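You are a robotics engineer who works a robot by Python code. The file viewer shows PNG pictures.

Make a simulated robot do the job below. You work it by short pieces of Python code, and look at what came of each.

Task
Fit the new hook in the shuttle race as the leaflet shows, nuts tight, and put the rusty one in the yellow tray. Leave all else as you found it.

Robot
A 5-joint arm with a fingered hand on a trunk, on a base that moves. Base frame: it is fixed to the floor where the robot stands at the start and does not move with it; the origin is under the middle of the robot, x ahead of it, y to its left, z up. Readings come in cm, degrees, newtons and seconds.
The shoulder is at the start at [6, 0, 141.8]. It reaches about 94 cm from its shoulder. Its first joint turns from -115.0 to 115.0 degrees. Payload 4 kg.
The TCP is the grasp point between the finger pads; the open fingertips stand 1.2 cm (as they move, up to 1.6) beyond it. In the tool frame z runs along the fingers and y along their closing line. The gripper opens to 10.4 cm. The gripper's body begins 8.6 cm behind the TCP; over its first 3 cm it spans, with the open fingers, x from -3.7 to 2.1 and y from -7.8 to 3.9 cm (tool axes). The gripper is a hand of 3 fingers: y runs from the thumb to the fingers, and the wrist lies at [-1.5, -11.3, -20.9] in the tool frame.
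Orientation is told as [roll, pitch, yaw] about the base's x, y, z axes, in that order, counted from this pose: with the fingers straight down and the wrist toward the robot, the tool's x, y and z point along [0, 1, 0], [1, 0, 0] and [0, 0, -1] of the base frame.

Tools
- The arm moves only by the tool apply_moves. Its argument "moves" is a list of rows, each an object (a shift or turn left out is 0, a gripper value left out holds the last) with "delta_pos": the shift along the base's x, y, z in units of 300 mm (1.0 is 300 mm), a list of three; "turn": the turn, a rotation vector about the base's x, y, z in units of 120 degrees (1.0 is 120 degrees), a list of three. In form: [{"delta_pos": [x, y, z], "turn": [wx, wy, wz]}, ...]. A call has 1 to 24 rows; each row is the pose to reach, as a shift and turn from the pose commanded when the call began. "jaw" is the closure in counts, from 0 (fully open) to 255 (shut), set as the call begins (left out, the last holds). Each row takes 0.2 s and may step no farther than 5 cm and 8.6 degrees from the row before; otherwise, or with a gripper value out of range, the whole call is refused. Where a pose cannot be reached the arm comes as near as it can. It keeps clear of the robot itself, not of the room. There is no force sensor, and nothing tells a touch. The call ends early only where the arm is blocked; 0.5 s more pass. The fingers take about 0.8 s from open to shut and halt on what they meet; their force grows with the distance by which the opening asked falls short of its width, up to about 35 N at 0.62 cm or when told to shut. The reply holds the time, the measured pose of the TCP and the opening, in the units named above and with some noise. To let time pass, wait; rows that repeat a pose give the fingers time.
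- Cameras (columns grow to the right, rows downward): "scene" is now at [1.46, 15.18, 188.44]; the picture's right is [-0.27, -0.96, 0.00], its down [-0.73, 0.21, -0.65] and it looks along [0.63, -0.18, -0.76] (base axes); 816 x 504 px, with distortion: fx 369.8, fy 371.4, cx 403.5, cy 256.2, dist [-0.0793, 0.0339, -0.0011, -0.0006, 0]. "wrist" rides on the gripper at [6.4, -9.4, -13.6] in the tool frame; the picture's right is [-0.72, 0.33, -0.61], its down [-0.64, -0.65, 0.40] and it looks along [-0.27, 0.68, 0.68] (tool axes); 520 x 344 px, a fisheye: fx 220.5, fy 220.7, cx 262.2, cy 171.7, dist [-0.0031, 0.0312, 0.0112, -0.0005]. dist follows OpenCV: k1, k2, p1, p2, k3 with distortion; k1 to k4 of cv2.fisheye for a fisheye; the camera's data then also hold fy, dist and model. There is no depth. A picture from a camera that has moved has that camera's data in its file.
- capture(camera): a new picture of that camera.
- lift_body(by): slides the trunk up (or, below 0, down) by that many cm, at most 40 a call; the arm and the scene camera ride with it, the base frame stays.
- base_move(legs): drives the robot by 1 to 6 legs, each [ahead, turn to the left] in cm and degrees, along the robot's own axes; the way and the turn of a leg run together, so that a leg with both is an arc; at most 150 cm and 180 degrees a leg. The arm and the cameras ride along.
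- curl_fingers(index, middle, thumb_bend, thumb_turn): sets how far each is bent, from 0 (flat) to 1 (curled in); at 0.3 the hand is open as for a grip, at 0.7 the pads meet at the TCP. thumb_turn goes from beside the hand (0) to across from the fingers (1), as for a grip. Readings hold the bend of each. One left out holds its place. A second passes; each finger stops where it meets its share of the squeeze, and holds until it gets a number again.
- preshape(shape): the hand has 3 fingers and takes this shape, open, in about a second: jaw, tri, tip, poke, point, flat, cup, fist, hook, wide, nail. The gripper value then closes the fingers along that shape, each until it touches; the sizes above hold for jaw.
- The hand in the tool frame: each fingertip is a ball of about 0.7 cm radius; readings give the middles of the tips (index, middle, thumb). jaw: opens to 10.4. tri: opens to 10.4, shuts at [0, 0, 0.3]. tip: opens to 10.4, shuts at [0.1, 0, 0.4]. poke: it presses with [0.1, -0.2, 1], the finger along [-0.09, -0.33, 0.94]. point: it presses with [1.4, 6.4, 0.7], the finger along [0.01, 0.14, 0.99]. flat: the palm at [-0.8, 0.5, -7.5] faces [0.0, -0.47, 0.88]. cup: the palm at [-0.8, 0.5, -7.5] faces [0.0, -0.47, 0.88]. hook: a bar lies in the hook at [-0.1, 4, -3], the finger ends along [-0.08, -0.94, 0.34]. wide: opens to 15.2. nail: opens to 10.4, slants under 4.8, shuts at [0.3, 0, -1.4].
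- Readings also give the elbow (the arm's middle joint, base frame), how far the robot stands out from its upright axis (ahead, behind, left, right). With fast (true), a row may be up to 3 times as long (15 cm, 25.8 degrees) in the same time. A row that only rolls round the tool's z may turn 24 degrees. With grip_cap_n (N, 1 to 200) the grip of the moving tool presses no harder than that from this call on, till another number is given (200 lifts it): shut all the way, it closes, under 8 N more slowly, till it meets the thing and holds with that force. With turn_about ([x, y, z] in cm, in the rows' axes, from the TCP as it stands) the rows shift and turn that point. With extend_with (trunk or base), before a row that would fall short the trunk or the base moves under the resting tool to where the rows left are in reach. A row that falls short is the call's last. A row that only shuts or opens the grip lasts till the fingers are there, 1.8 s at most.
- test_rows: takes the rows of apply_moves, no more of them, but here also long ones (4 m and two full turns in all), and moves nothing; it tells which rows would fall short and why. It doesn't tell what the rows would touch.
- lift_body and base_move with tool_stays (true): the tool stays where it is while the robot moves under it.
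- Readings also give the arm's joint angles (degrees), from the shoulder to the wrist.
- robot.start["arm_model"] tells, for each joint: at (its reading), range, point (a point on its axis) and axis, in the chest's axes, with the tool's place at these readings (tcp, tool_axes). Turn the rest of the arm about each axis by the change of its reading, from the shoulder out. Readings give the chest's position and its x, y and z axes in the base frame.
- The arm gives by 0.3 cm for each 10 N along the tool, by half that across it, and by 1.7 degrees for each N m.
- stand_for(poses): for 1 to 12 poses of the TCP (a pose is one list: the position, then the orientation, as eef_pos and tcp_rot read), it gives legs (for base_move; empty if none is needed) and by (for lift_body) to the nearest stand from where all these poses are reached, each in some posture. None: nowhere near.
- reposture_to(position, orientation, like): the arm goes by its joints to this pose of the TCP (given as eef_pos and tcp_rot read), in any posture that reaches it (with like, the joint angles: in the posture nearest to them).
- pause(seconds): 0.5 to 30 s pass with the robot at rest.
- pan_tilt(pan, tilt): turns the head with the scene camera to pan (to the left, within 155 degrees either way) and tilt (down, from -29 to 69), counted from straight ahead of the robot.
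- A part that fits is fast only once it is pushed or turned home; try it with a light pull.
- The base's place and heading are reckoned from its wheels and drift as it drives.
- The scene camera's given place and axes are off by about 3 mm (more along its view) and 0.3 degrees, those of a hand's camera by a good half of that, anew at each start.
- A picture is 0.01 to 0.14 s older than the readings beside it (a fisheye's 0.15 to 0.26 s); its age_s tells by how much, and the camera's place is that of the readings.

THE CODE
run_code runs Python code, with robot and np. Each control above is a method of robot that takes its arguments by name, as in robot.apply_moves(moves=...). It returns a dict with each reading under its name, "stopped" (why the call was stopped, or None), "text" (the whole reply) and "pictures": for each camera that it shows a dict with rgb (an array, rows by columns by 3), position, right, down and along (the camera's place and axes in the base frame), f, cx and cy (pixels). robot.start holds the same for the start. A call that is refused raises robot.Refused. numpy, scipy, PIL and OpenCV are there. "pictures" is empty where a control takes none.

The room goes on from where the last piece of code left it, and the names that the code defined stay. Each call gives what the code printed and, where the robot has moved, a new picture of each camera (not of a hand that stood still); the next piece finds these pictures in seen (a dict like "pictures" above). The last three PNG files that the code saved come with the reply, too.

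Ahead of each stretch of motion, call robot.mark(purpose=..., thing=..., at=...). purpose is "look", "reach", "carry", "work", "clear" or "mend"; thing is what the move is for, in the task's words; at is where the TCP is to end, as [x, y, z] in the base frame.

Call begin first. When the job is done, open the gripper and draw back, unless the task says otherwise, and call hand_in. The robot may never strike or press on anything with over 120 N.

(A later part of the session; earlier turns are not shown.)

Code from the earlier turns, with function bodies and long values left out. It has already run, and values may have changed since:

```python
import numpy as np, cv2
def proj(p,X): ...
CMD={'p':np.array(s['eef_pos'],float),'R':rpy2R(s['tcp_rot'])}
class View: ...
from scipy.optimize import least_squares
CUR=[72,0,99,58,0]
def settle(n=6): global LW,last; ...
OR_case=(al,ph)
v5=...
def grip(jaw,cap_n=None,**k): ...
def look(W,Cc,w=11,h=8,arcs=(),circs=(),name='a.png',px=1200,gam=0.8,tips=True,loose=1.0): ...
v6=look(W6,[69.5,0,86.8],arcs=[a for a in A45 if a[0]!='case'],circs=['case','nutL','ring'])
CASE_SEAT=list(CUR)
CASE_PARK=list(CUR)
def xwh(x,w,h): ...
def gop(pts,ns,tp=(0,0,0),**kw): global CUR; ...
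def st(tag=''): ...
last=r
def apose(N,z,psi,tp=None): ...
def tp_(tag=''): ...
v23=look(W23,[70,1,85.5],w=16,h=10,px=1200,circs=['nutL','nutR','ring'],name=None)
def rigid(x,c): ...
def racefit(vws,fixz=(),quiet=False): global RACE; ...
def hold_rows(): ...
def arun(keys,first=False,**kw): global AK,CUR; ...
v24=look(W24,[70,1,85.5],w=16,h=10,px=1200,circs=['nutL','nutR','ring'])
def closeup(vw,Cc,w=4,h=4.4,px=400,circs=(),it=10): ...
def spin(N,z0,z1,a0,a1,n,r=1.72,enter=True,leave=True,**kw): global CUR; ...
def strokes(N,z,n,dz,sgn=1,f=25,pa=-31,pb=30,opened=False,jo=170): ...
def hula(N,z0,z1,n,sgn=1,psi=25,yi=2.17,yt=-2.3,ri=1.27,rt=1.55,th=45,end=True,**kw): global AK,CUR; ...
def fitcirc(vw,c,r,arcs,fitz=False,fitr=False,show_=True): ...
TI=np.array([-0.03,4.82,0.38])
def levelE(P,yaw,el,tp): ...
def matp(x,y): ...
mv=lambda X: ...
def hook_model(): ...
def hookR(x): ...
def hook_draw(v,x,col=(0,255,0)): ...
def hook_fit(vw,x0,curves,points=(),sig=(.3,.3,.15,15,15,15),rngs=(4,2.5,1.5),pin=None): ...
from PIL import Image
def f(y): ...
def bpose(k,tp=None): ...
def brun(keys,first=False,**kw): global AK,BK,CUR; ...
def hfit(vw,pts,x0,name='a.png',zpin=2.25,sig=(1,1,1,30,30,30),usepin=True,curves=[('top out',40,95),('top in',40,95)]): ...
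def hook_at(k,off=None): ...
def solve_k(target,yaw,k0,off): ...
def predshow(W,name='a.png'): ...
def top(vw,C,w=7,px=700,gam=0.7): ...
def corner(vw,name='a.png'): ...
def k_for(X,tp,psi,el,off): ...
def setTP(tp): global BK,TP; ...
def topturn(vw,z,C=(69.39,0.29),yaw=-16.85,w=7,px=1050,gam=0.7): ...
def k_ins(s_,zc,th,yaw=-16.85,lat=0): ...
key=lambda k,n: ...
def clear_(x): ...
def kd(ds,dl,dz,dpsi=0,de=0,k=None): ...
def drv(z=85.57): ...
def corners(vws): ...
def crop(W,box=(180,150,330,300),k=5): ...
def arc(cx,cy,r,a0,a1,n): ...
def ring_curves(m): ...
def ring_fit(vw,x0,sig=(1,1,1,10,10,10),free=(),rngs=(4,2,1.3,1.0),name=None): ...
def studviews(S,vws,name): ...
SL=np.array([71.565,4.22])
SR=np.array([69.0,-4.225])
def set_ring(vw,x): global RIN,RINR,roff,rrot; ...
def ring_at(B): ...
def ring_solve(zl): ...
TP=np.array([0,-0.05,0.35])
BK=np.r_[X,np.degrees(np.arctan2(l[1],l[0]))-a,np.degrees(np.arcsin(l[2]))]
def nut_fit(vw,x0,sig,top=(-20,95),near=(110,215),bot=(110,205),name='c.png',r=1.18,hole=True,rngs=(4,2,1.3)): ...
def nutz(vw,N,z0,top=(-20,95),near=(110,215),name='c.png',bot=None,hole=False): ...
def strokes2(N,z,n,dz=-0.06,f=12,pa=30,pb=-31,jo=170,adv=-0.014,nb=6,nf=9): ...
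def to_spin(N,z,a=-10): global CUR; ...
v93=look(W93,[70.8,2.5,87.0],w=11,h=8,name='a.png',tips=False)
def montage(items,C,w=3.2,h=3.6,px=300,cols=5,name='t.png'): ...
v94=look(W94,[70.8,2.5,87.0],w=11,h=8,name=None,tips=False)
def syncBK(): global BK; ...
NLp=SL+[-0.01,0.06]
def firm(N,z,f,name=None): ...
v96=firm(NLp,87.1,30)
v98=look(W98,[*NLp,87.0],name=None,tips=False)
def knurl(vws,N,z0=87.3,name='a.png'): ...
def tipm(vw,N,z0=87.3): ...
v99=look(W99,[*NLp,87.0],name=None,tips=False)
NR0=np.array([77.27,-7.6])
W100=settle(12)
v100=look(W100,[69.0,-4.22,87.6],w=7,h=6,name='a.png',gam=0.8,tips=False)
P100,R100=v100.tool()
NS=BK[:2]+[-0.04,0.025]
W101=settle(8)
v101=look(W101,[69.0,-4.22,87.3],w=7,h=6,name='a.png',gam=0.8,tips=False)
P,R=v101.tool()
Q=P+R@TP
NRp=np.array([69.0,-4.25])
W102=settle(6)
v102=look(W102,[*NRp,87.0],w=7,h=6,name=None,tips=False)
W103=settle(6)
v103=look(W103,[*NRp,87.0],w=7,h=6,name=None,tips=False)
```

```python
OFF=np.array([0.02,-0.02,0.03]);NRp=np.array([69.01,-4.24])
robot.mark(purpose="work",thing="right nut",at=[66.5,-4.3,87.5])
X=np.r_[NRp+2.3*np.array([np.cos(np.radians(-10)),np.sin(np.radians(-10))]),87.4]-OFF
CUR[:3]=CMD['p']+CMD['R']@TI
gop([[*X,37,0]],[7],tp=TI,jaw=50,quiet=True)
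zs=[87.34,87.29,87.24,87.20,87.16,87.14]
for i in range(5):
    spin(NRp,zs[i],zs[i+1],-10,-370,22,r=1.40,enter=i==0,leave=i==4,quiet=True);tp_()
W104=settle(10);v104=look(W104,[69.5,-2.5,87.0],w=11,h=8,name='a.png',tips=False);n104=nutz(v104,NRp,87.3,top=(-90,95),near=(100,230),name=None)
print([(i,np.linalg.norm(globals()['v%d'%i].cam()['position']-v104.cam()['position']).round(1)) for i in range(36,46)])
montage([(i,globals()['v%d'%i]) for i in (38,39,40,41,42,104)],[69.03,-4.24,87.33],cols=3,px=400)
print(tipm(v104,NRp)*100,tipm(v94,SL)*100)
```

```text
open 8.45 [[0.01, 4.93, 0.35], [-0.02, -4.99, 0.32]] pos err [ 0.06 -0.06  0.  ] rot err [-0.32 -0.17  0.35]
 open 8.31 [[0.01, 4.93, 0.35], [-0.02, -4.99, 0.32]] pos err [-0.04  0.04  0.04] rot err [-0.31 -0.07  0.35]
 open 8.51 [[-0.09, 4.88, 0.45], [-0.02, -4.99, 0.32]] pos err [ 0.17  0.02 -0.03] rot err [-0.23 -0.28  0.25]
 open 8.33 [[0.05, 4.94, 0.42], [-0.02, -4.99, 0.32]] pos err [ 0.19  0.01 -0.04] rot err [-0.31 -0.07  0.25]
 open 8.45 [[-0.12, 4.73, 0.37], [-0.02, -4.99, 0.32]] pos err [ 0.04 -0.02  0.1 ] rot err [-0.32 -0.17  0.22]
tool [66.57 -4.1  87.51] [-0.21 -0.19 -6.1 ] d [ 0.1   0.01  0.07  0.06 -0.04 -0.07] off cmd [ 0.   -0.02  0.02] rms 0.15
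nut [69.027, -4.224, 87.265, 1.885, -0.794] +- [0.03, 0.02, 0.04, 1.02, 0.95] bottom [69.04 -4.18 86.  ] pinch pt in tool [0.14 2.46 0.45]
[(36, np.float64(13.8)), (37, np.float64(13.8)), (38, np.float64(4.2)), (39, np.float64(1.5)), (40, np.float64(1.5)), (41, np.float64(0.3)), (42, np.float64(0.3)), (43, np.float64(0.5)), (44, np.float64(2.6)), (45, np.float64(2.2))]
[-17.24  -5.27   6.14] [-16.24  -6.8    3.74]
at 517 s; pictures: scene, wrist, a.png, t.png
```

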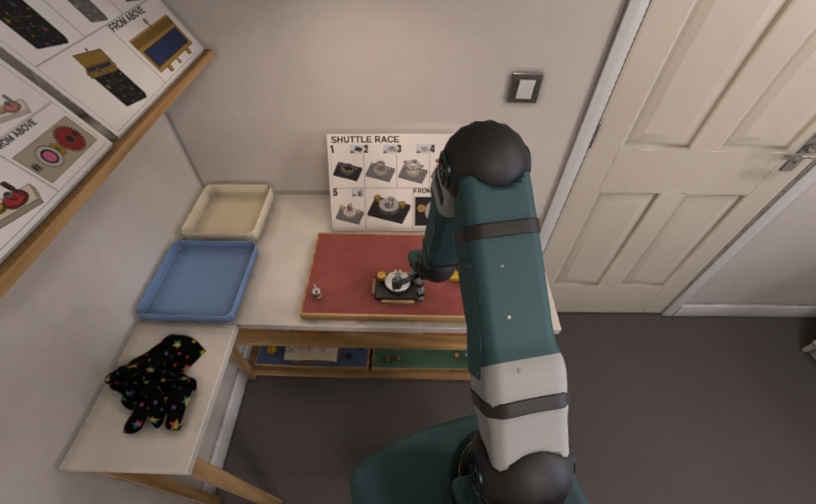

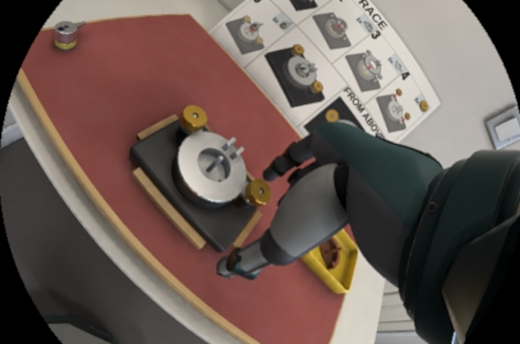

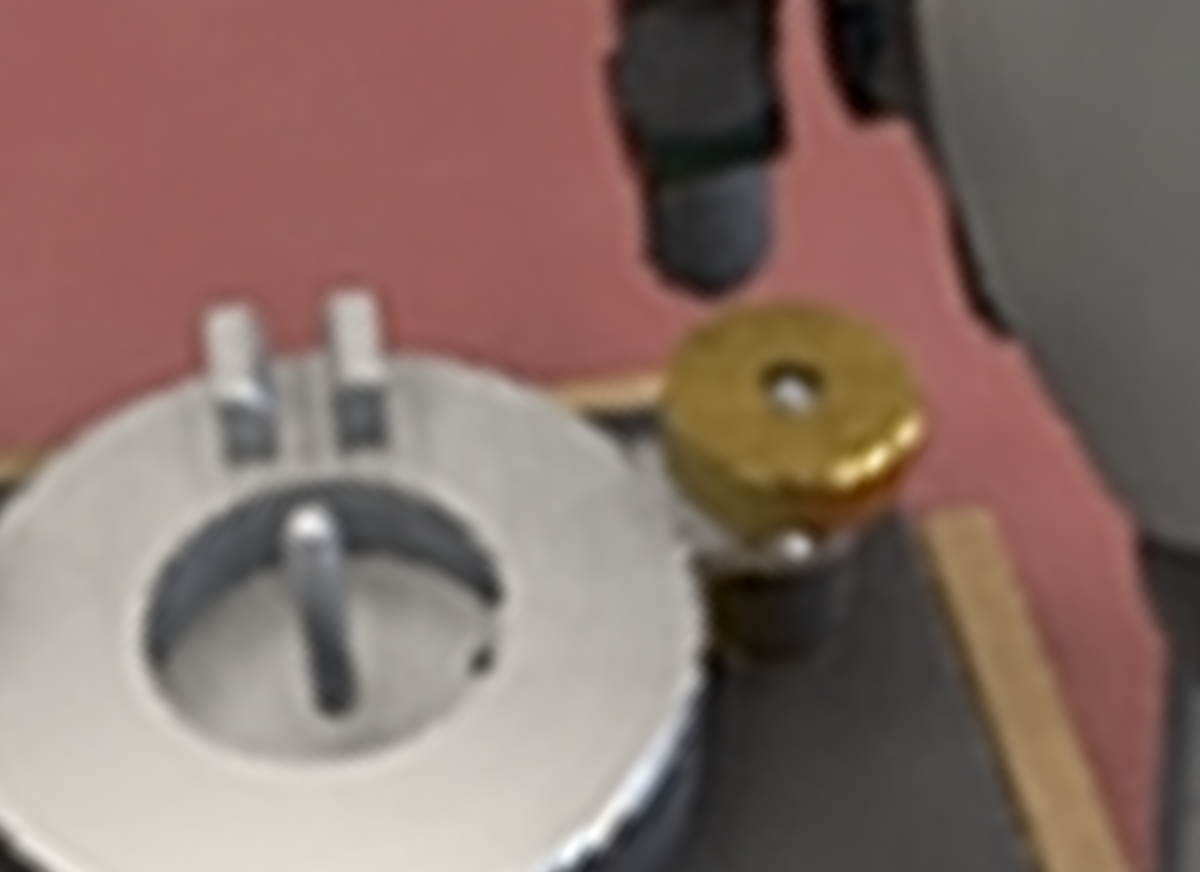

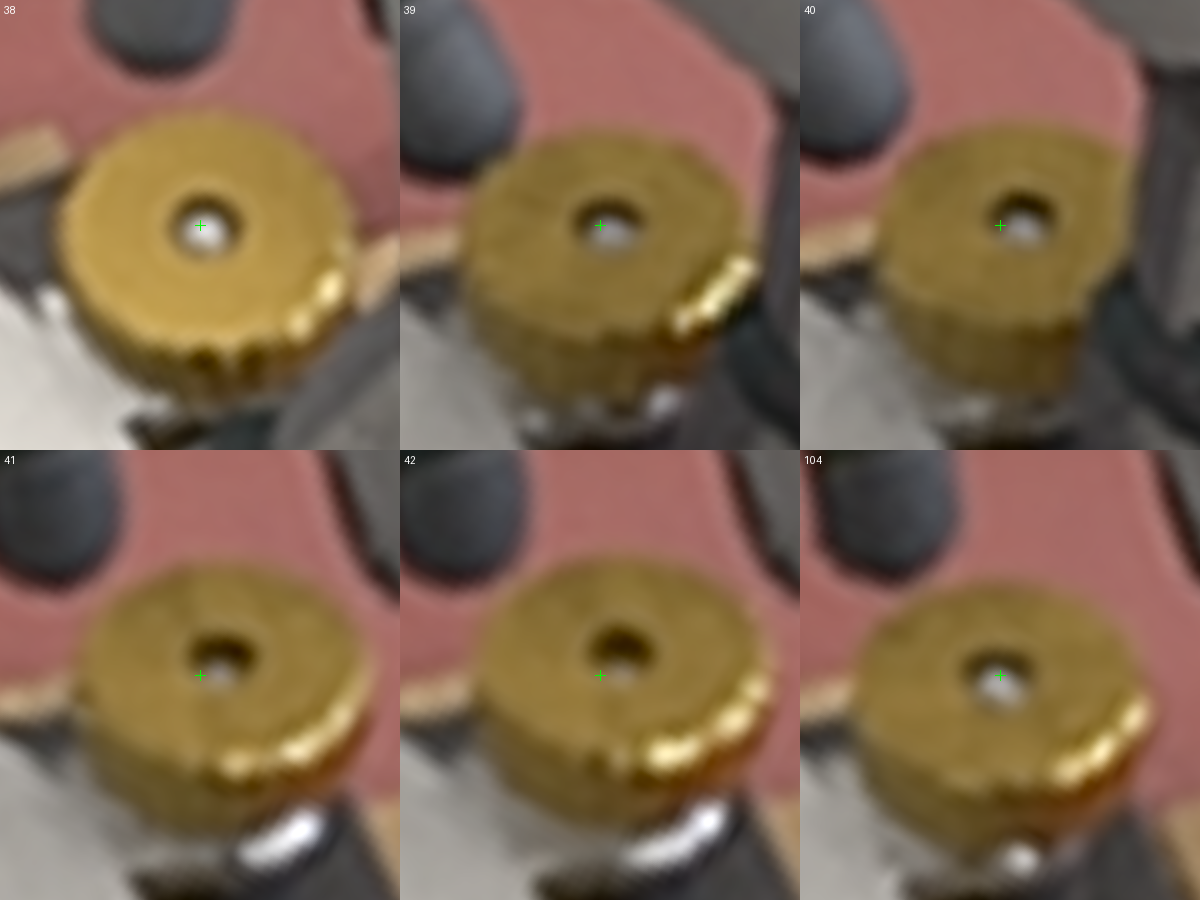

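```python
OFF=np.array([0.01,-0.06,0.02]);syncBK();NRp=np.array([69.01,-4.21])
robot.mark(purpose="work",thing="right nut",at=[68.9,-4.25,87.4])
brun([(NRp,87.1,30,0,6)],quiet=True)
grip(255,35,quiet=True);tp_('shut')
brun([(NRp,87.08,-1.5,0,6)],quiet=True);tp_('mid')
t=np.array(last['fingertips']);print('diff',t[0,0]-t[2,0])
```

```text
shut open 1.47 [[-0.07, 1.51, 0.41], [0.04, -1.52, 0.32]] pos err [-0.05 -0.21 -0.2 ] rot err [-0.01 -0.   -0.13]
mid open 1.37 [[-0.07, 1.51, 0.41], [-0.25, -1.57, 0.34]] pos err [-0.13 -0.14 -0.19] rot err [-0.22 -0.08  0.17]
diff 0.18
at 524 s; pictures: scene, wrist
```

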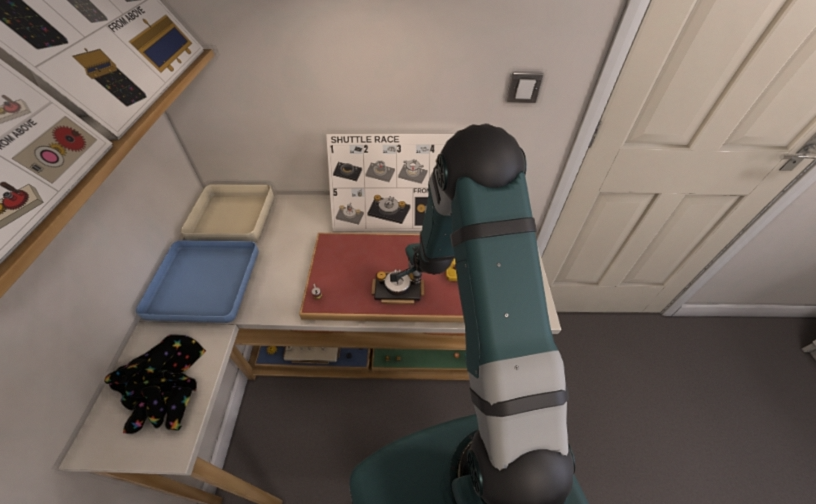

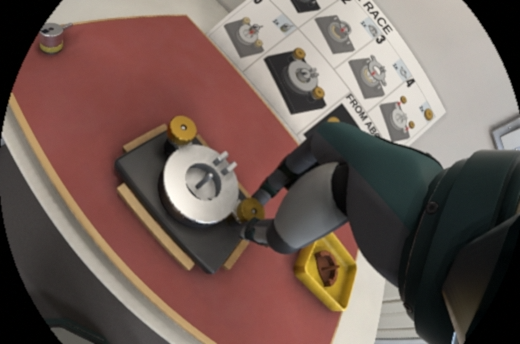

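```python
brun([(NRp,87.07,-30,0,6)],quiet=True);tp_('end')
brun([(NRp,87.1,30,0,6)],first=True,jaw=170,quiet=True)
W105=settle(16);v105=look(W105,[*NRp,87.0],name=None,tips=False)
grip(255,35,quiet=True);tp_('shut')
brun([(NRp,87.08,-1.5,0,6)],quiet=True);tp_('mid')
t=np.array(last['fingertips']);print('diff',t[0,0]-t[2,0])
```

```text
end open 1.38 [[-0.07, 1.51, 0.41], [-0.11, -1.48, 0.3]] pos err [-0.3  -0.22  0.09] rot err [-0.34 -0.13  0.17]
tool [68.87 -4.13 87.38] [-24.84  -0.01  25.68] d [ 0.05 -0.02  0.03 -0.01 -0.02  0.01] off cmd [ 0.02 -0.07 -0.02] rms 0.22
shut open 1.61 [[0.1, 1.44, 0.29], [-0.14, -1.57, 0.2]] pos err [ 0.09 -0.13 -0.02] rot err [-0.19 -0.09  0.07]
mid open 1.51 [[0.1, 1.44, 0.29], [-0.31, -1.58, 0.17]] pos err [ 0.05 -0.32  0.02] rot err [-0.23 -0.18  0.27]
diff 0.41000000000000003
at 532 s; pictures: scene, wrist
```

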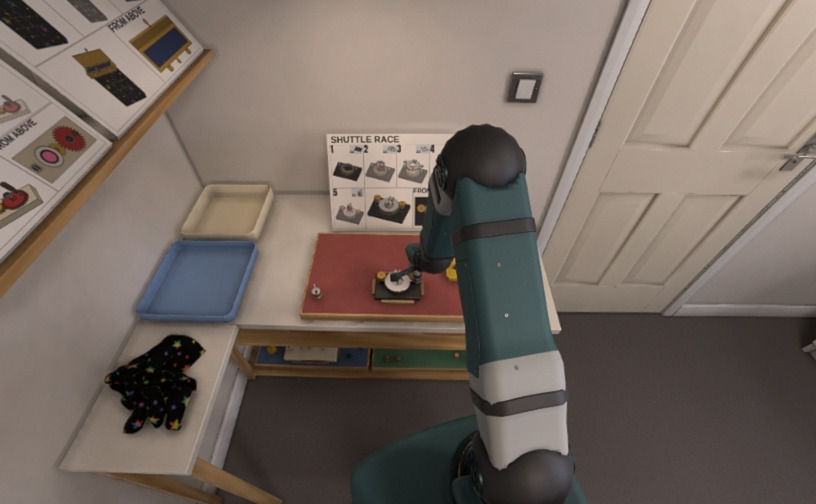

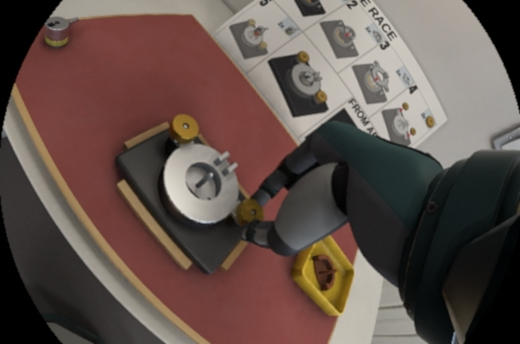

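```python
brun([(NRp,87.1,30,0,4)],first=True,jaw=170,quiet=True)
W106=settle(16);v106=look(W106,[*NRp,87.0],name=None,tips=False)
print(tipm(v105,NRp)*100,tipm(v106,NRp)*100,tipm(v99,SL)*100)
knurl([v105,v106],NRp)
montage([(i,globals()['v%d'%i]) for i in (105,106)],[69.01,-4.23,87.2],cols=2,px=600)
```

```text
tool [68.83 -4.16 87.32] [-24.82  -0.22  25.55] d [-0.02  0.15 -0.02  0.   -0.02  0.04] off cmd [-0.02 -0.1  -0.08] rms 0.23
[-21.63  -9.68   2.35] [-20.65  -8.95   3.04] [-20.36  -8.47   3.27]
nut [69.073, -4.248, 87.308, 1.031, 0.089] +- [0.04, 0.02, 0.03, 0.69, 0.29] bottom [69.07 -4.23 86.04] pinch pt in tool [-0.06  0.14  0.33]
    [(16, 1, 121), (18, 2, 116), (20, 2, 113), (24, 0, 177), (28, 2, -138), (30, 1, -141), (32, 1, -143), (36, 0, -125), (40, 0, -12)]
nut [69.011, -4.234, 87.307, 0.985, 0.007] +- [0.04, 0.02, 0.03, 0.67, 0.28] bottom [69.01 -4.21 86.04] pinch pt in tool [-0.04  0.13  0.25]
    [(16, 1, -140), (18, 2, -132), (20, 2, -138), (24, 0, 156), (28, 2, 42), (30, 2, 34), (32, 1, 32), (36, 0, 56), (40, 0, 153)]
at 535 s; pictures: scene, wrist, a.png, t.png
```

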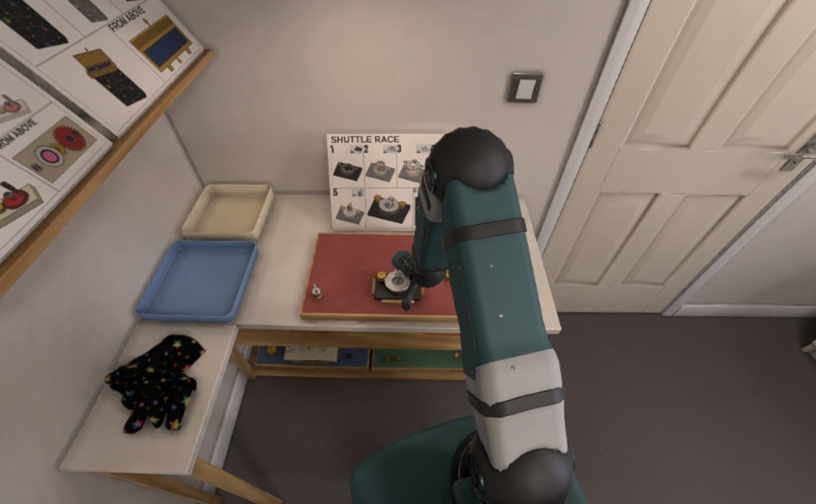

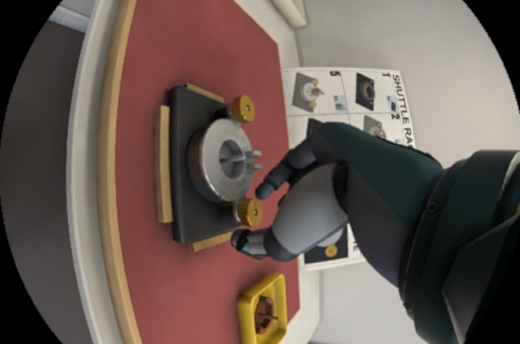

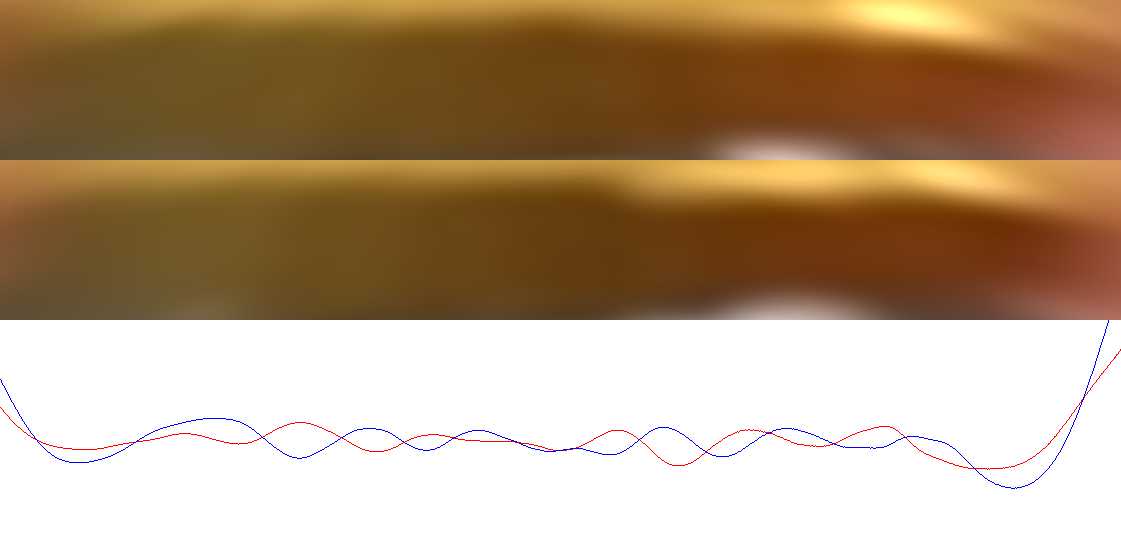

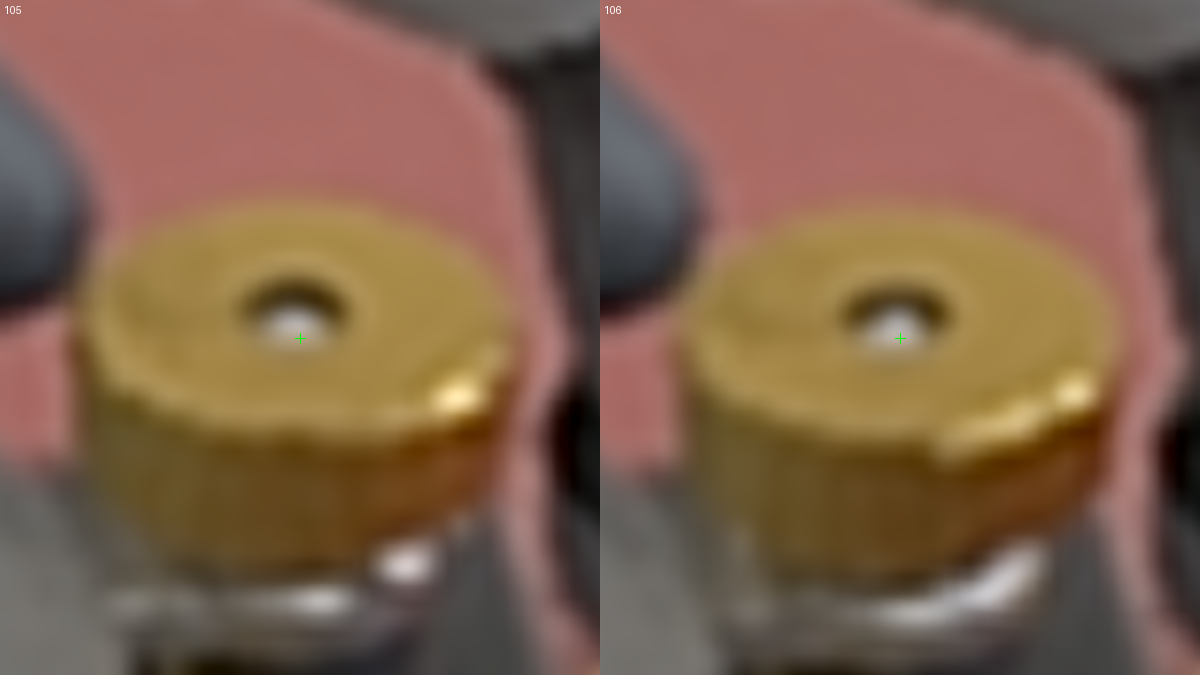

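```python
robot.mark(purpose="work",thing="right nut",at=[68.9,-4.25,87.4])
VS=[v105,v106]
for i in range(2):
    grip(255,35,quiet=True);tp_('shut')
    brun([(NRp,87.08,-8,0,7)],quiet=True);tp_('mid')
    brun([(NRp,87.07,-23,0,3)],quiet=True);tp_('end')
    brun([(NRp,87.1,30,0,6)],first=True,jaw=170,quiet=True)
    W=settle(16);vw=look(W,[*NRp,87.0],name=None,tips=False);VS.append(vw)
v107,v108=VS[2:]
for vw in VS: print(tipm(vw,NRp)*100)
knurl(VS,NRp)
montage(list(zip((105,106,107,108),VS)),[69.01,-4.23,87.2],cols=4,px=390)
```

```text
shut open 1.75 [[-0.06, 1.35, 0.32], [-0.1, -1.65, 0.21]] pos err [ 0.19 -0.15  0.01] rot err [-0.15 -0.18 -0.03]
mid open 1.53 [[0.11, 1.27, 0.31], [-0.4, -1.69, 0.22]] pos err [-0.11 -0.18  0.07] rot err [-0.34  0.07  0.17]
end open 1.53 [[0.03, 1.39, 0.29], [-0.15, -1.75, 0.24]] pos err [-0.2  -0.24  0.  ] rot err [-0.07  0.03 -0.13]
tool [68.87 -4.1  87.32] [-24.77   0.12  25.63] d [ 0.06 -0.03 -0.02 -0.02 -0.    0.02] off cmd [ 0.02 -0.04 -0.08] rms 0.18
shut open 1.91 [[-0.04, 1.39, 0.3], [0.03, -1.78, 0.19]] pos err [ 0.01 -0.19 -0.08] rot err [-0.05  0.09 -0.13]
mid open 1.5 [[0.06, 1.28, 0.32], [-0.55, -1.59, 0.3]] pos err [-0.11 -0.09 -0.08] rot err [-0.24  0.05  0.27]
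end open 1.57 [[0.06, 1.28, 0.32], [-0.49, -1.57, 0.05]] pos err [-0.21 -0.34 -0.03] rot err [-0.2  -0.01  0.37]
tool [68.81 -4.1  87.36] [-24.69  -0.14  25.54] d [ 0.08  0.05  0.01  0.   -0.02  0.01] off cmd [-0.04 -0.04 -0.03] rms 0.22
[-21.63  -9.68   2.35]
[-20.65  -8.95   3.04]
[-18.99  -7.56   3.57]
[-20.04  -7.89   4.01]
nut [69.073, -4.248, 87.308, 1.031, 0.089] +- [0.04, 0.02, 0.03, 0.69, 0.29] bottom [69.07 -4.23 86.04] pinch pt in tool [-0.06  0.14  0.33]
    [(16, 1, 121), (18, 2, 116), (20, 2, 113), (24, 0, 177), (28, 2, -138), (30, 1, -141), (32, 1, -143), (36, 0, -125), (40, 0, -12)]
nut [69.011, -4.234, 87.307, 0.985, 0.007] +- [0.04, 0.02, 0.03, 0.67, 0.28] bottom [69.01 -4.21 86.04] pinch pt in tool [-0.04  0.13  0.25]
    [(16, 1, -140), (18, 2, -132), (20, 2, -138), (24, 0, 156), (28, 2, 42), (30, 2, 34), (32, 1, 32), (36, 0, 56), (40, 0, 153)]
nut [69.01, -4.261, 87.284, 0.429, 0.174] +- [0.04, 0.02, 0.03, 0.51, 0.32] bottom [69.01 -4.25 86.01] pinch pt in tool [-0.09  0.06  0.3 ]
    [(16, 2, 110), (18, 0, 132), (20, 0, -149), (24, 0, -133), (28, 0, -16), (30, 1, -11), (32, 0, -10), (36, 0, 25), (40, 0, 78)]
nut [68.977, -4.196, 87.31, 1.218, -0.065] +- [0.04, 0.03, 0.03, 0.76, 0.29] bottom [68.98 -4.17 86.04] pinch pt in tool [-0.03  0.11  0.3 ]
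    [(16, 0, -116), (18, 0, -120), (20, 0, -138), (24, 0, 78), (28, 1, 4), (30, 1, -9), (32, 1, -20), (36, 1, -33), (40, 0, -24)]
at 550 s; pictures: scene, wrist, a.png, t.png
```

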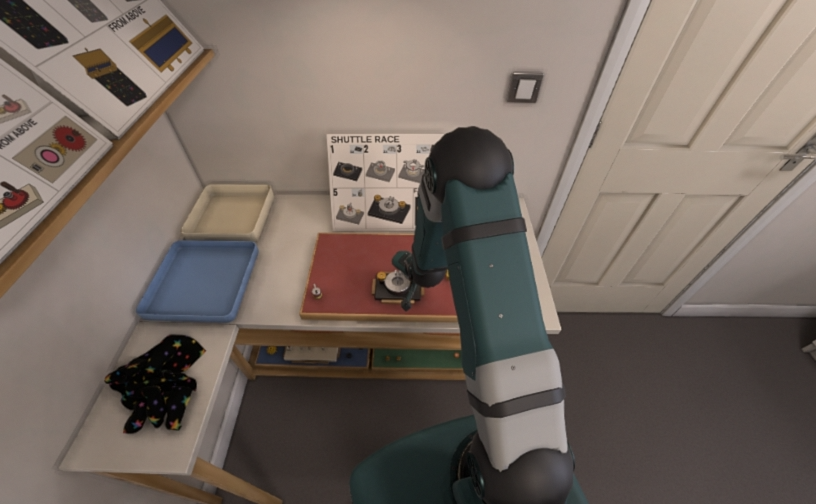

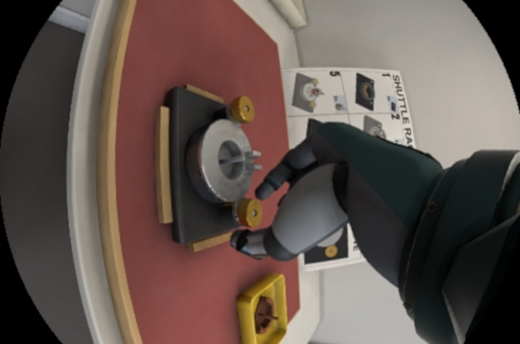

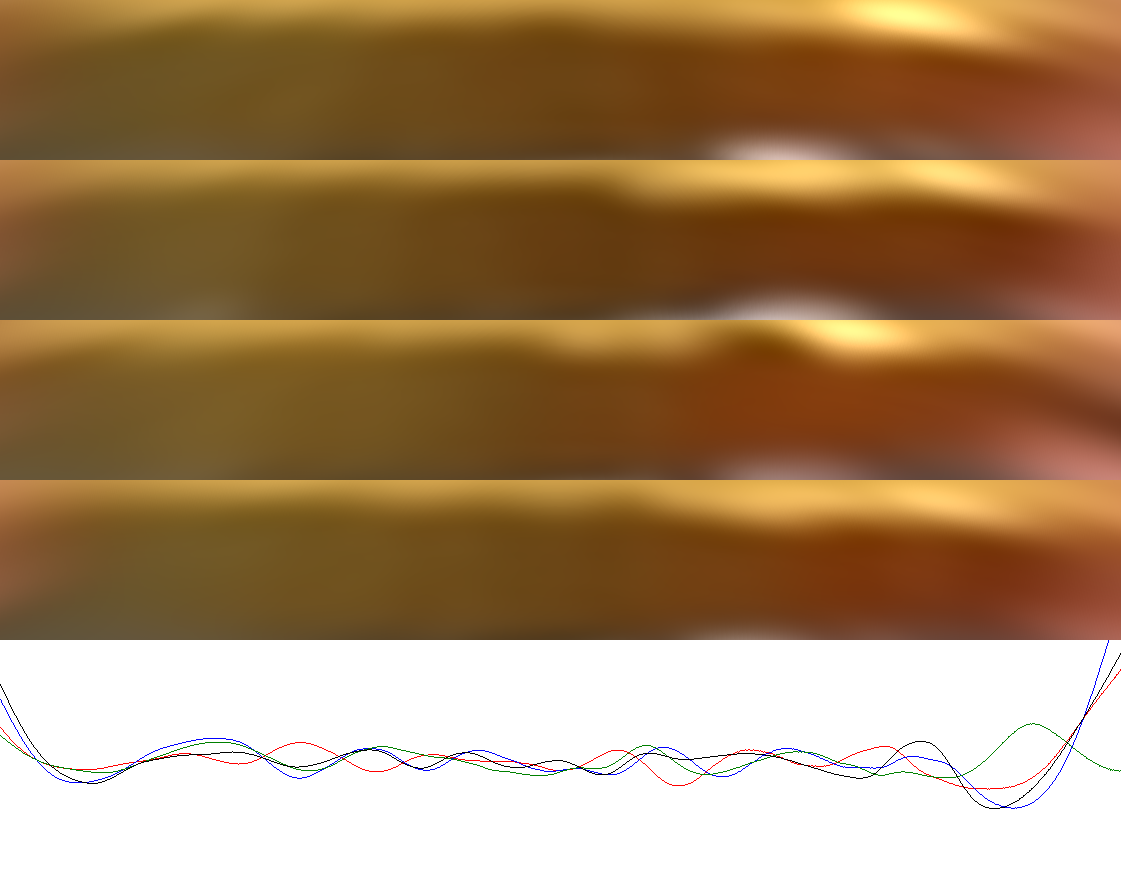

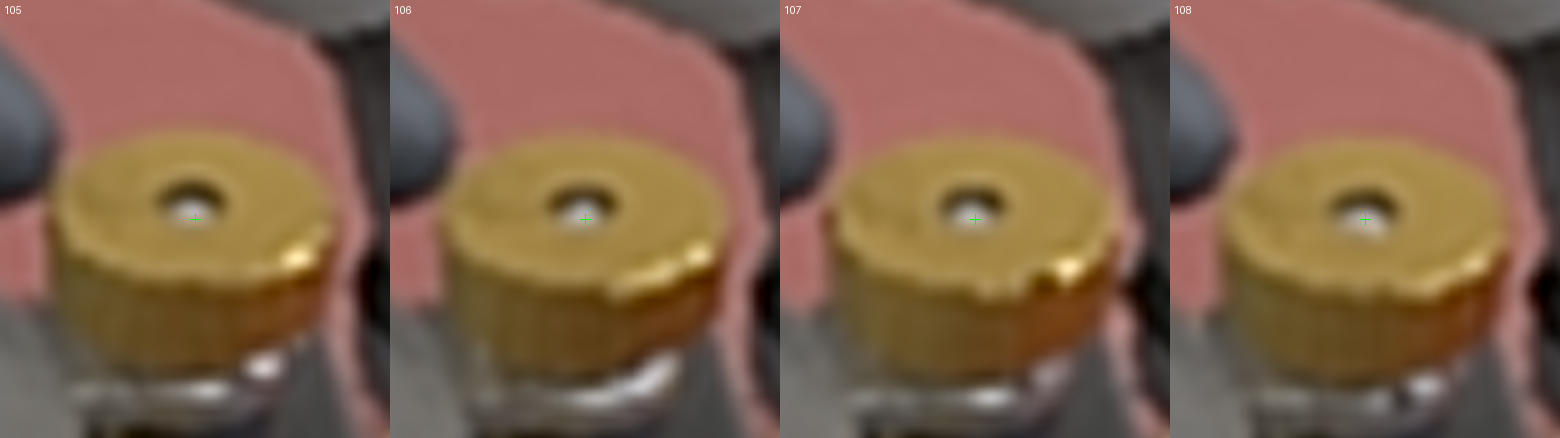

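```python
from scipy.ndimage import map_coordinates,gaussian_filter
def reg(va,vb,X):
    "shift (along the view's level right, and z) that maps the points X in picture a onto picture b"
    qa,qb=va.cam(),vb.cam();Ia=gaussian_filter(va.p['f32'],(0.5,0.5,0));Ib=gaussian_filter(vb.p['f32'],(0.5,0.5,0))
    u=X.mean(0)-qa['position'];rt=np.array([u[1],-u[0],0]);rt/=np.linalg.norm(rt)
    smp=lambda I,uv:np.stack([map_coordinates(I[...,k],[uv[:,1],uv[:,0]],order=3,mode='nearest') for k in range(3)],1)
    a=smp(Ia,proj(qa,X))
    def f(x): return ((smp(Ib,proj(qb,X+x[0]*rt+[0,0,x[1]]))*x[2:5]-a)/3).ravel()
    return least_squares(f,[0,0,1,1,1],loss='soft_l1',x_scale=[.02,.02,.01,.01,.01],diff_step=None,jac='3-point').x[:2]
def band(c,r0,r1,a0,a1,n=5):
    return np.vstack([arc(c[0],c[1],r,a0,a1,int(abs(a1-a0)*max(r,.4)/3.5)+3)[0]+[0,0,c[2]] for r in np.linspace(r0,r1,n)])
def sink(va,vb,N,ringarcs):
    q=va.cam();az=np.degrees(np.arctan2(N[1]-q['position'][1],N[0]-q['position'][0]));c=[N[0],N[1],87.3]
    top=reg(va,vb,band(c,0.95,1.4,az-85,az+45));near=reg(va,vb,band(c,0.95,1.4,az+110,az+190))
    rg=reg(va,vb,np.vstack([band([69.43,0.26,86.03],r-0.25,r+0.25,a0,a1) for r,a0,a1 in ringarcs]))
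    print('far rim',top.round(3).tolist(),'near rim',near.round(3).tolist(),'ring',rg.round(3).tolist(),'-> sink',round(top[1]-rg[1],3),round(near[1]-rg[1],3))
RA=[(3.39,180,255),(3.39,-75,-40),(1.62,100,260)]
for a,b in ((v105,v106),(v106,v107),(v107,v108),(v105,v108)): sink(a,b,[69.01,-4.24],RA)
RAL=[(3.39,90,190)]
print('left')
for a,b in ((v96,v98),(v98,v99),(v96,v99),(v23,v24)): sink(a,b,[71.56,4.2] if a is not v23 else [71.5,4.05],RAL)
```

```text
far rim [0.068, -0.025] near rim [0.018, -0.047] ring [-0.01, -0.039] -> sink 0.014 -0.008
far rim [-0.121, -0.044] near rim [-0.018, -0.022] ring [-0.016, -0.023] -> sink -0.022 0.001
far rim [0.12, 0.014] near rim [0.008, -0.011] ring [0.017, -0.04] -> sink 0.054 0.029
far rim [0.042, -0.071] near rim [0.021, -0.09] ring [-0.007, -0.102] -> sink 0.03 0.012
left
far rim [0.021, 0.0] near rim [0.002, -0.014] ring [-0.007, -0.007] -> sink 0.008 -0.006
far rim [-0.012, -0.005] near rim [0.014, -0.025] ring [0.008, -0.02] -> sink 0.014 -0.005
far rim [0.009, -0.005] near rim [0.011, -0.031] ring [-0.005, -0.03] -> sink 0.025 -0.001
far rim [0.063, 0.051] near rim [0.01, 0.025] ring [0.011, -0.023] -> sink 0.074 0.048
at 550 s; pictures: none, as the robot has not moved
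```

```python
nl=nut_fit(v108,[71.55,4.2,87.3,0,0],(.2,.2,.02,.5,.5),top=(-90,90),near=(110,250),bot=None,hole=True,name=None)
NLp=nl[:2]+[0,0.05];print(NLp,CASE_PARK,CASE_SEAT,OR_case)
robot.mark(purpose="reach",thing="left nut",at=[NLp[0],NLp[1],87.4])
brun([(NRp+[0.05,0.1],88.9,30,0,2),(NLp+[-0.1,-0.6],89.1,30,0,4),(NLp,87.1,30,0,3)],quiet=True)
W109=settle(16);v109=look(W109,[*NLp,87.0],name=None,tips=False);print(tipm(v109,NLp)*100)
robot.mark(purpose="work",thing="left nut",at=[NLp[0],NLp[1],87.4])
grip(255,35,quiet=True);tp_('shut')
brun([(NLp,87.08,-15,0,9)],quiet=True);tp_('end')
brun([(NLp,87.1,30,0,5)],first=True,jaw=168,quiet=True)
W110=settle(16);v110=look(W110,[*NLp,87.0],name=None,tips=False);print(tipm(v110,NLp)*100)
sink(v109,v110,nl[:2],RAL);knurl([v99,v109,v110],nl[:2])
```

```text
nut [71.529, 4.271, 87.291, 0.486, -0.227] +- [0.04, 0.01, 0.02, 0.57, 0.41] bottom [71.53  4.28 86.02] pinch pt in tool [ 5.92  6.07 -2.41]
[71.53  4.32] [73, 22, np.float64(84.9952437169899), np.float64(43.92887145428072), np.float64(-38.53118846770074)] [np.float64(69.33690563648048), np.float64(0.3362375876385535), np.float64(87.0952437169899), np.float64(43.92887145428072), np.float64(-38.53118846770074)] (np.float64(43.92887145428072), np.float64(-38.53118846770074))
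tool [71.33  4.37 87.38] [-24.67  -0.11  34.44] d [ 0.02  0.01 -0.08  0.02 -0.02 -0.01] off cmd [-0.03 -0.08 -0.02] rms 0.18
[-19.6   -8.33   3.02]
shut open 1.15 [[0.18, 0.98, 0.27], [0.01, -1.44, 0.22]] pos err [-0.08 -0.    0.09] rot err [ 0.09 -0.06 -0.13]
end open 0.82 [[0.18, 0.91, 0.34], [-0.94, -1.13, 0.04]] pos err [ 0.07  0.05 -0.07] rot err [ 0.12  0.08 -0.23]
tool [71.36  4.38 87.36] [-24.46   0.21  34.51] d [ 0.06  0.01 -0.04 -0.01 -0.02  0.01] off cmd [ 0.01 -0.06 -0.04] rms 0.18
[-20.19  -8.61   3.23]
far rim [-0.005, -0.008] near rim [0.191, -0.025] ring [0.157, 0.044] -> sink -0.052 -0.069
nut [71.563, 4.167, 87.298, 0.712, 0.004] +- [0.04, 0.02, 0.03, 0.64, 0.26] bottom [71.56  4.18 86.03] pinch pt in tool [-0.1   0.12  0.33]
    [(16, 2, 5), (18, 2, 3), (20, 2, -7), (24, 2, -46), (28, 1, -110), (30, 1, -145), (32, 1, -169), (36, 0, -178), (40, 0, -62)]
nut [71.489, 4.224, 87.3, 0.218, -0.021] +- [0.04, 0.02, 0.03, 0.37, 0.27] bottom [71.49  4.23 86.03] pinch pt in tool [-0.07  0.05  0.34]
    [(16, 1, 102), (18, 3, 77), (20, 4, 62), (24, 4, 22), (28, 3, -33), (30, 3, -50), (32, 2, -59), (36, 0, -57), (40, 0, 68)]
nut [71.437, 4.013, 87.305, 0.596, -0.127] +- [0.04, 0.02, 0.03, 0.59, 0.29] bottom [71.44  4.03 86.03] pinch pt in tool [-0.21 -0.14  0.37]
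    [(16, 3, -12), (18, 2, -15), (20, 2, -19), (24, 3, -49), (28, 2, -117), (30, 2, -150), (32, 2, -169), (36, 0, -170), (40, 0, -114)]
at 560 s; pictures: scene, wrist, a.png
```

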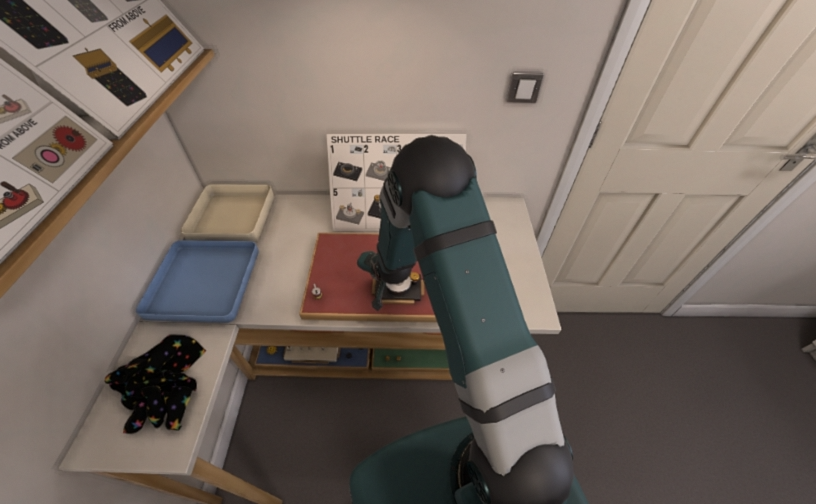

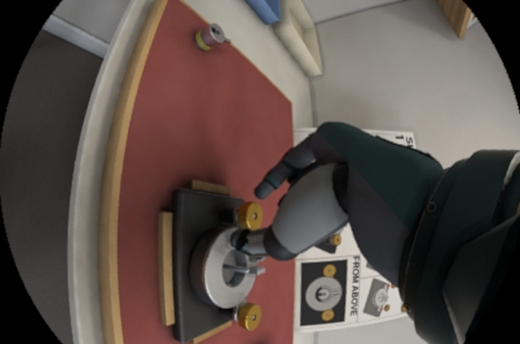

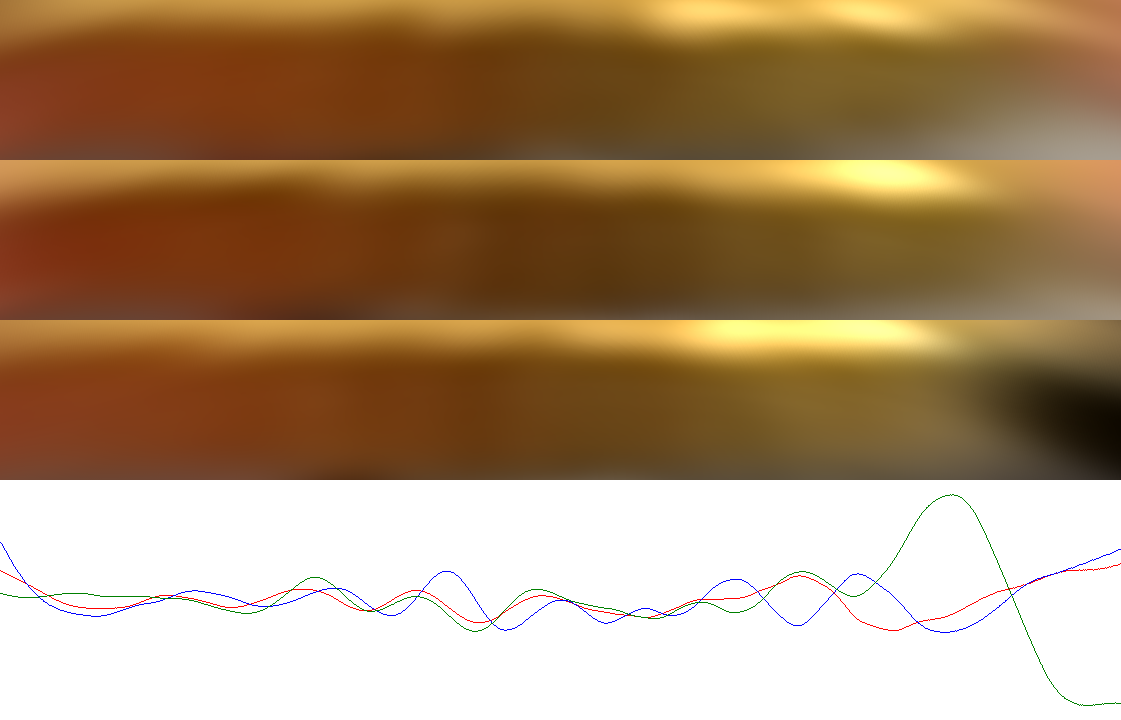

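```python
TPC=np.array([0,0,0.32]);A=list(CASE_PARK)
robot.mark(purpose="reach",thing="bobbin case",at=[73,22,87.3])
CUR[:3]=CMD['p']+CMD['R']@TPC
gop([[CUR[0],CUR[1]+0.2,88.8,CUR[3],CUR[4]],[72.3,13.5,89.3,A[3],A[4]],[72.95,21.6,88.0,A[3],A[4]],[73.0,22.05,86.9,A[3],A[4]]],[2,3,3,2],tp=TPC,jaw=160,grip_cap_n=8)
W111=settle(12);tp_()
v111=look(W111,[73,22.1,84.3],w=8,h=7,name='a.png',gam=0.8,tips=True)
ims=[]
for vw in (v5,v6):
    v=View(vw.pic(),[69.4,0.3,86.6],8,h=7,px=750,gam=0.8);v.save('t.png');ims.append(np.array(Image.open('t.png').convert('RGB')))
Image.fromarray(np.hstack(ims)).save('t.png')
```

```text
t 562.1 stopped None pos [72.82, 22.22, 87.35] rot [-25.5, -0.1, 51.9] open 3.99 tips [[0.01, 2.62, 0.41], [-0.76, -0.34, -4.82], [0.03, -2.67, 0.28]] bend [0.55, 0.93, 0.54, 1.0] q [-22.3, 52.5, 0.0, 103.0, 0.0, -19.5, -38.3]
  cmd [72.89 22.14 87.19] [-25.61   0.    52.07] err [-0.07  0.08  0.16] [ 0.14  0.02 -0.17]
  by camera [72.96 22.08 87.31] err [ 0.07 -0.06  0.12] [ 0.03 -0.03 -0.06]
 open 3.99 [[0.01, 2.62, 0.41], [0.03, -2.67, 0.28]] pos err [-0.1   0.07  0.18] rot err [ 0.14  0.02 -0.17]
tool [72.78 22.05 87.25] [-25.55  -0.07  51.92] d [-0.08 -0.09 -0.1  -0.01  0.01 -0.04] off cmd [-0.11 -0.09  0.06] rms 0.14
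at 563 s; pictures: scene, wrist, a.png, t.png
```

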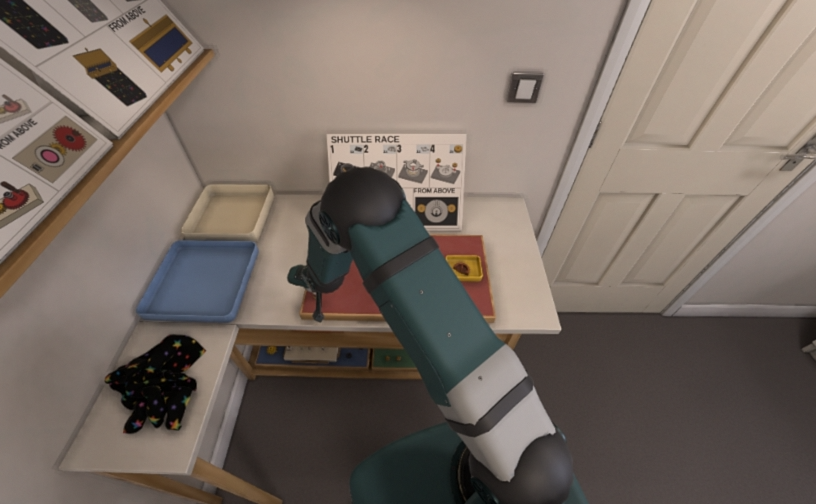

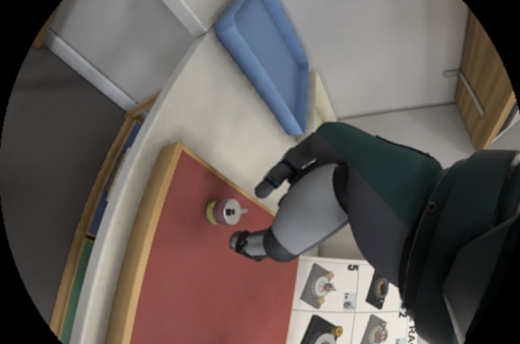

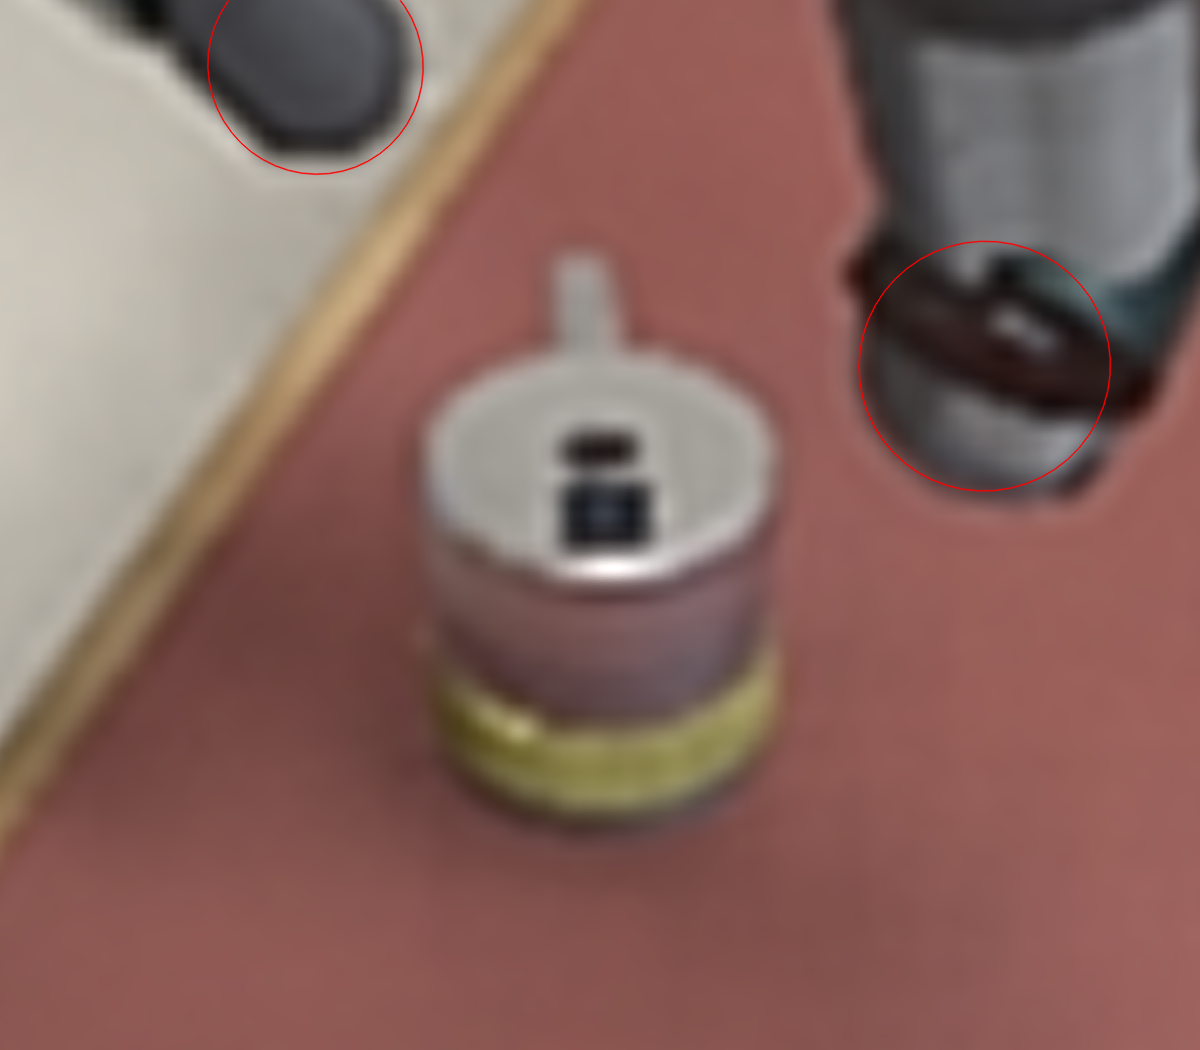

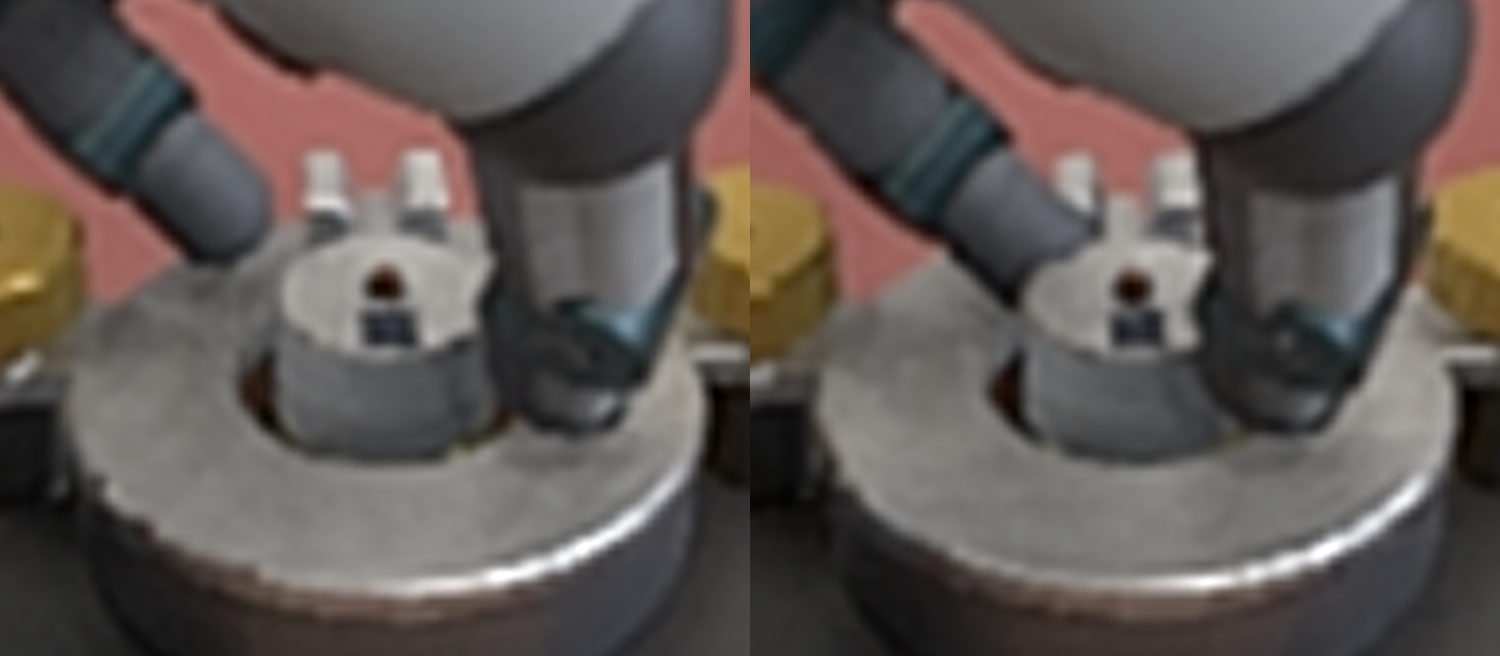

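```python
ims=[];VV=[]
for vw in (v111,v110,v104,v93):
    v=View(vw.pic(),[73.5,22.2,84.5],5.5,h=5.5,px=600,gam=0.8);v.save('t.png');ims.append(np.array(Image.open('t.png').convert('RGB')));VV.append(v)
Image.fromarray(np.vstack([np.hstack(ims[:2]),np.hstack(ims[2:])])).save('a.png')
ims=[];VP=[]
for vw in (v103,v104,v108,v110):
    v=View(vw.pic(),[70.2,0.1,86.6],6.5,h=6.5,px=650,gam=0.8);v.save('t.png');ims.append(np.array(Image.open('t.png').convert('RGB')));VP.append(v)
Image.fromarray(np.vstack([np.hstack(ims[:2]),np.hstack(ims[2:])])).save('t.png')
for vw in (v103,v104,v108): fitcirc(vw,[69.43,0.26,86.03],3.385,[(25,50),(120,240)]);fitcirc(vw,[69.43,0.26,86.03],1.635,[(60,300)])
fitcirc(v110,[69.4,0.12,86.03],3.385,[(150,250)])
```

```text
circle [69.41  0.3  86.03] 3.385 n 48 med res 0.1
circle [69.44  0.33 86.03] 1.635 n 38 med res 0.19
circle [69.39  0.27 86.03] 3.385 n 48 med res 0.18
circle [69.44  0.33 86.03] 1.635 n 39 med res 0.1
circle [69.28  0.31 86.03] 3.385 n 48 med res 0.2
circle [69.37  0.36 86.03] 1.635 n 39 med res 0.1
circle [69.22  0.16 86.03] 3.385 n 33 med res 0.1
at 563 s; pictures: a.png, t.png
```

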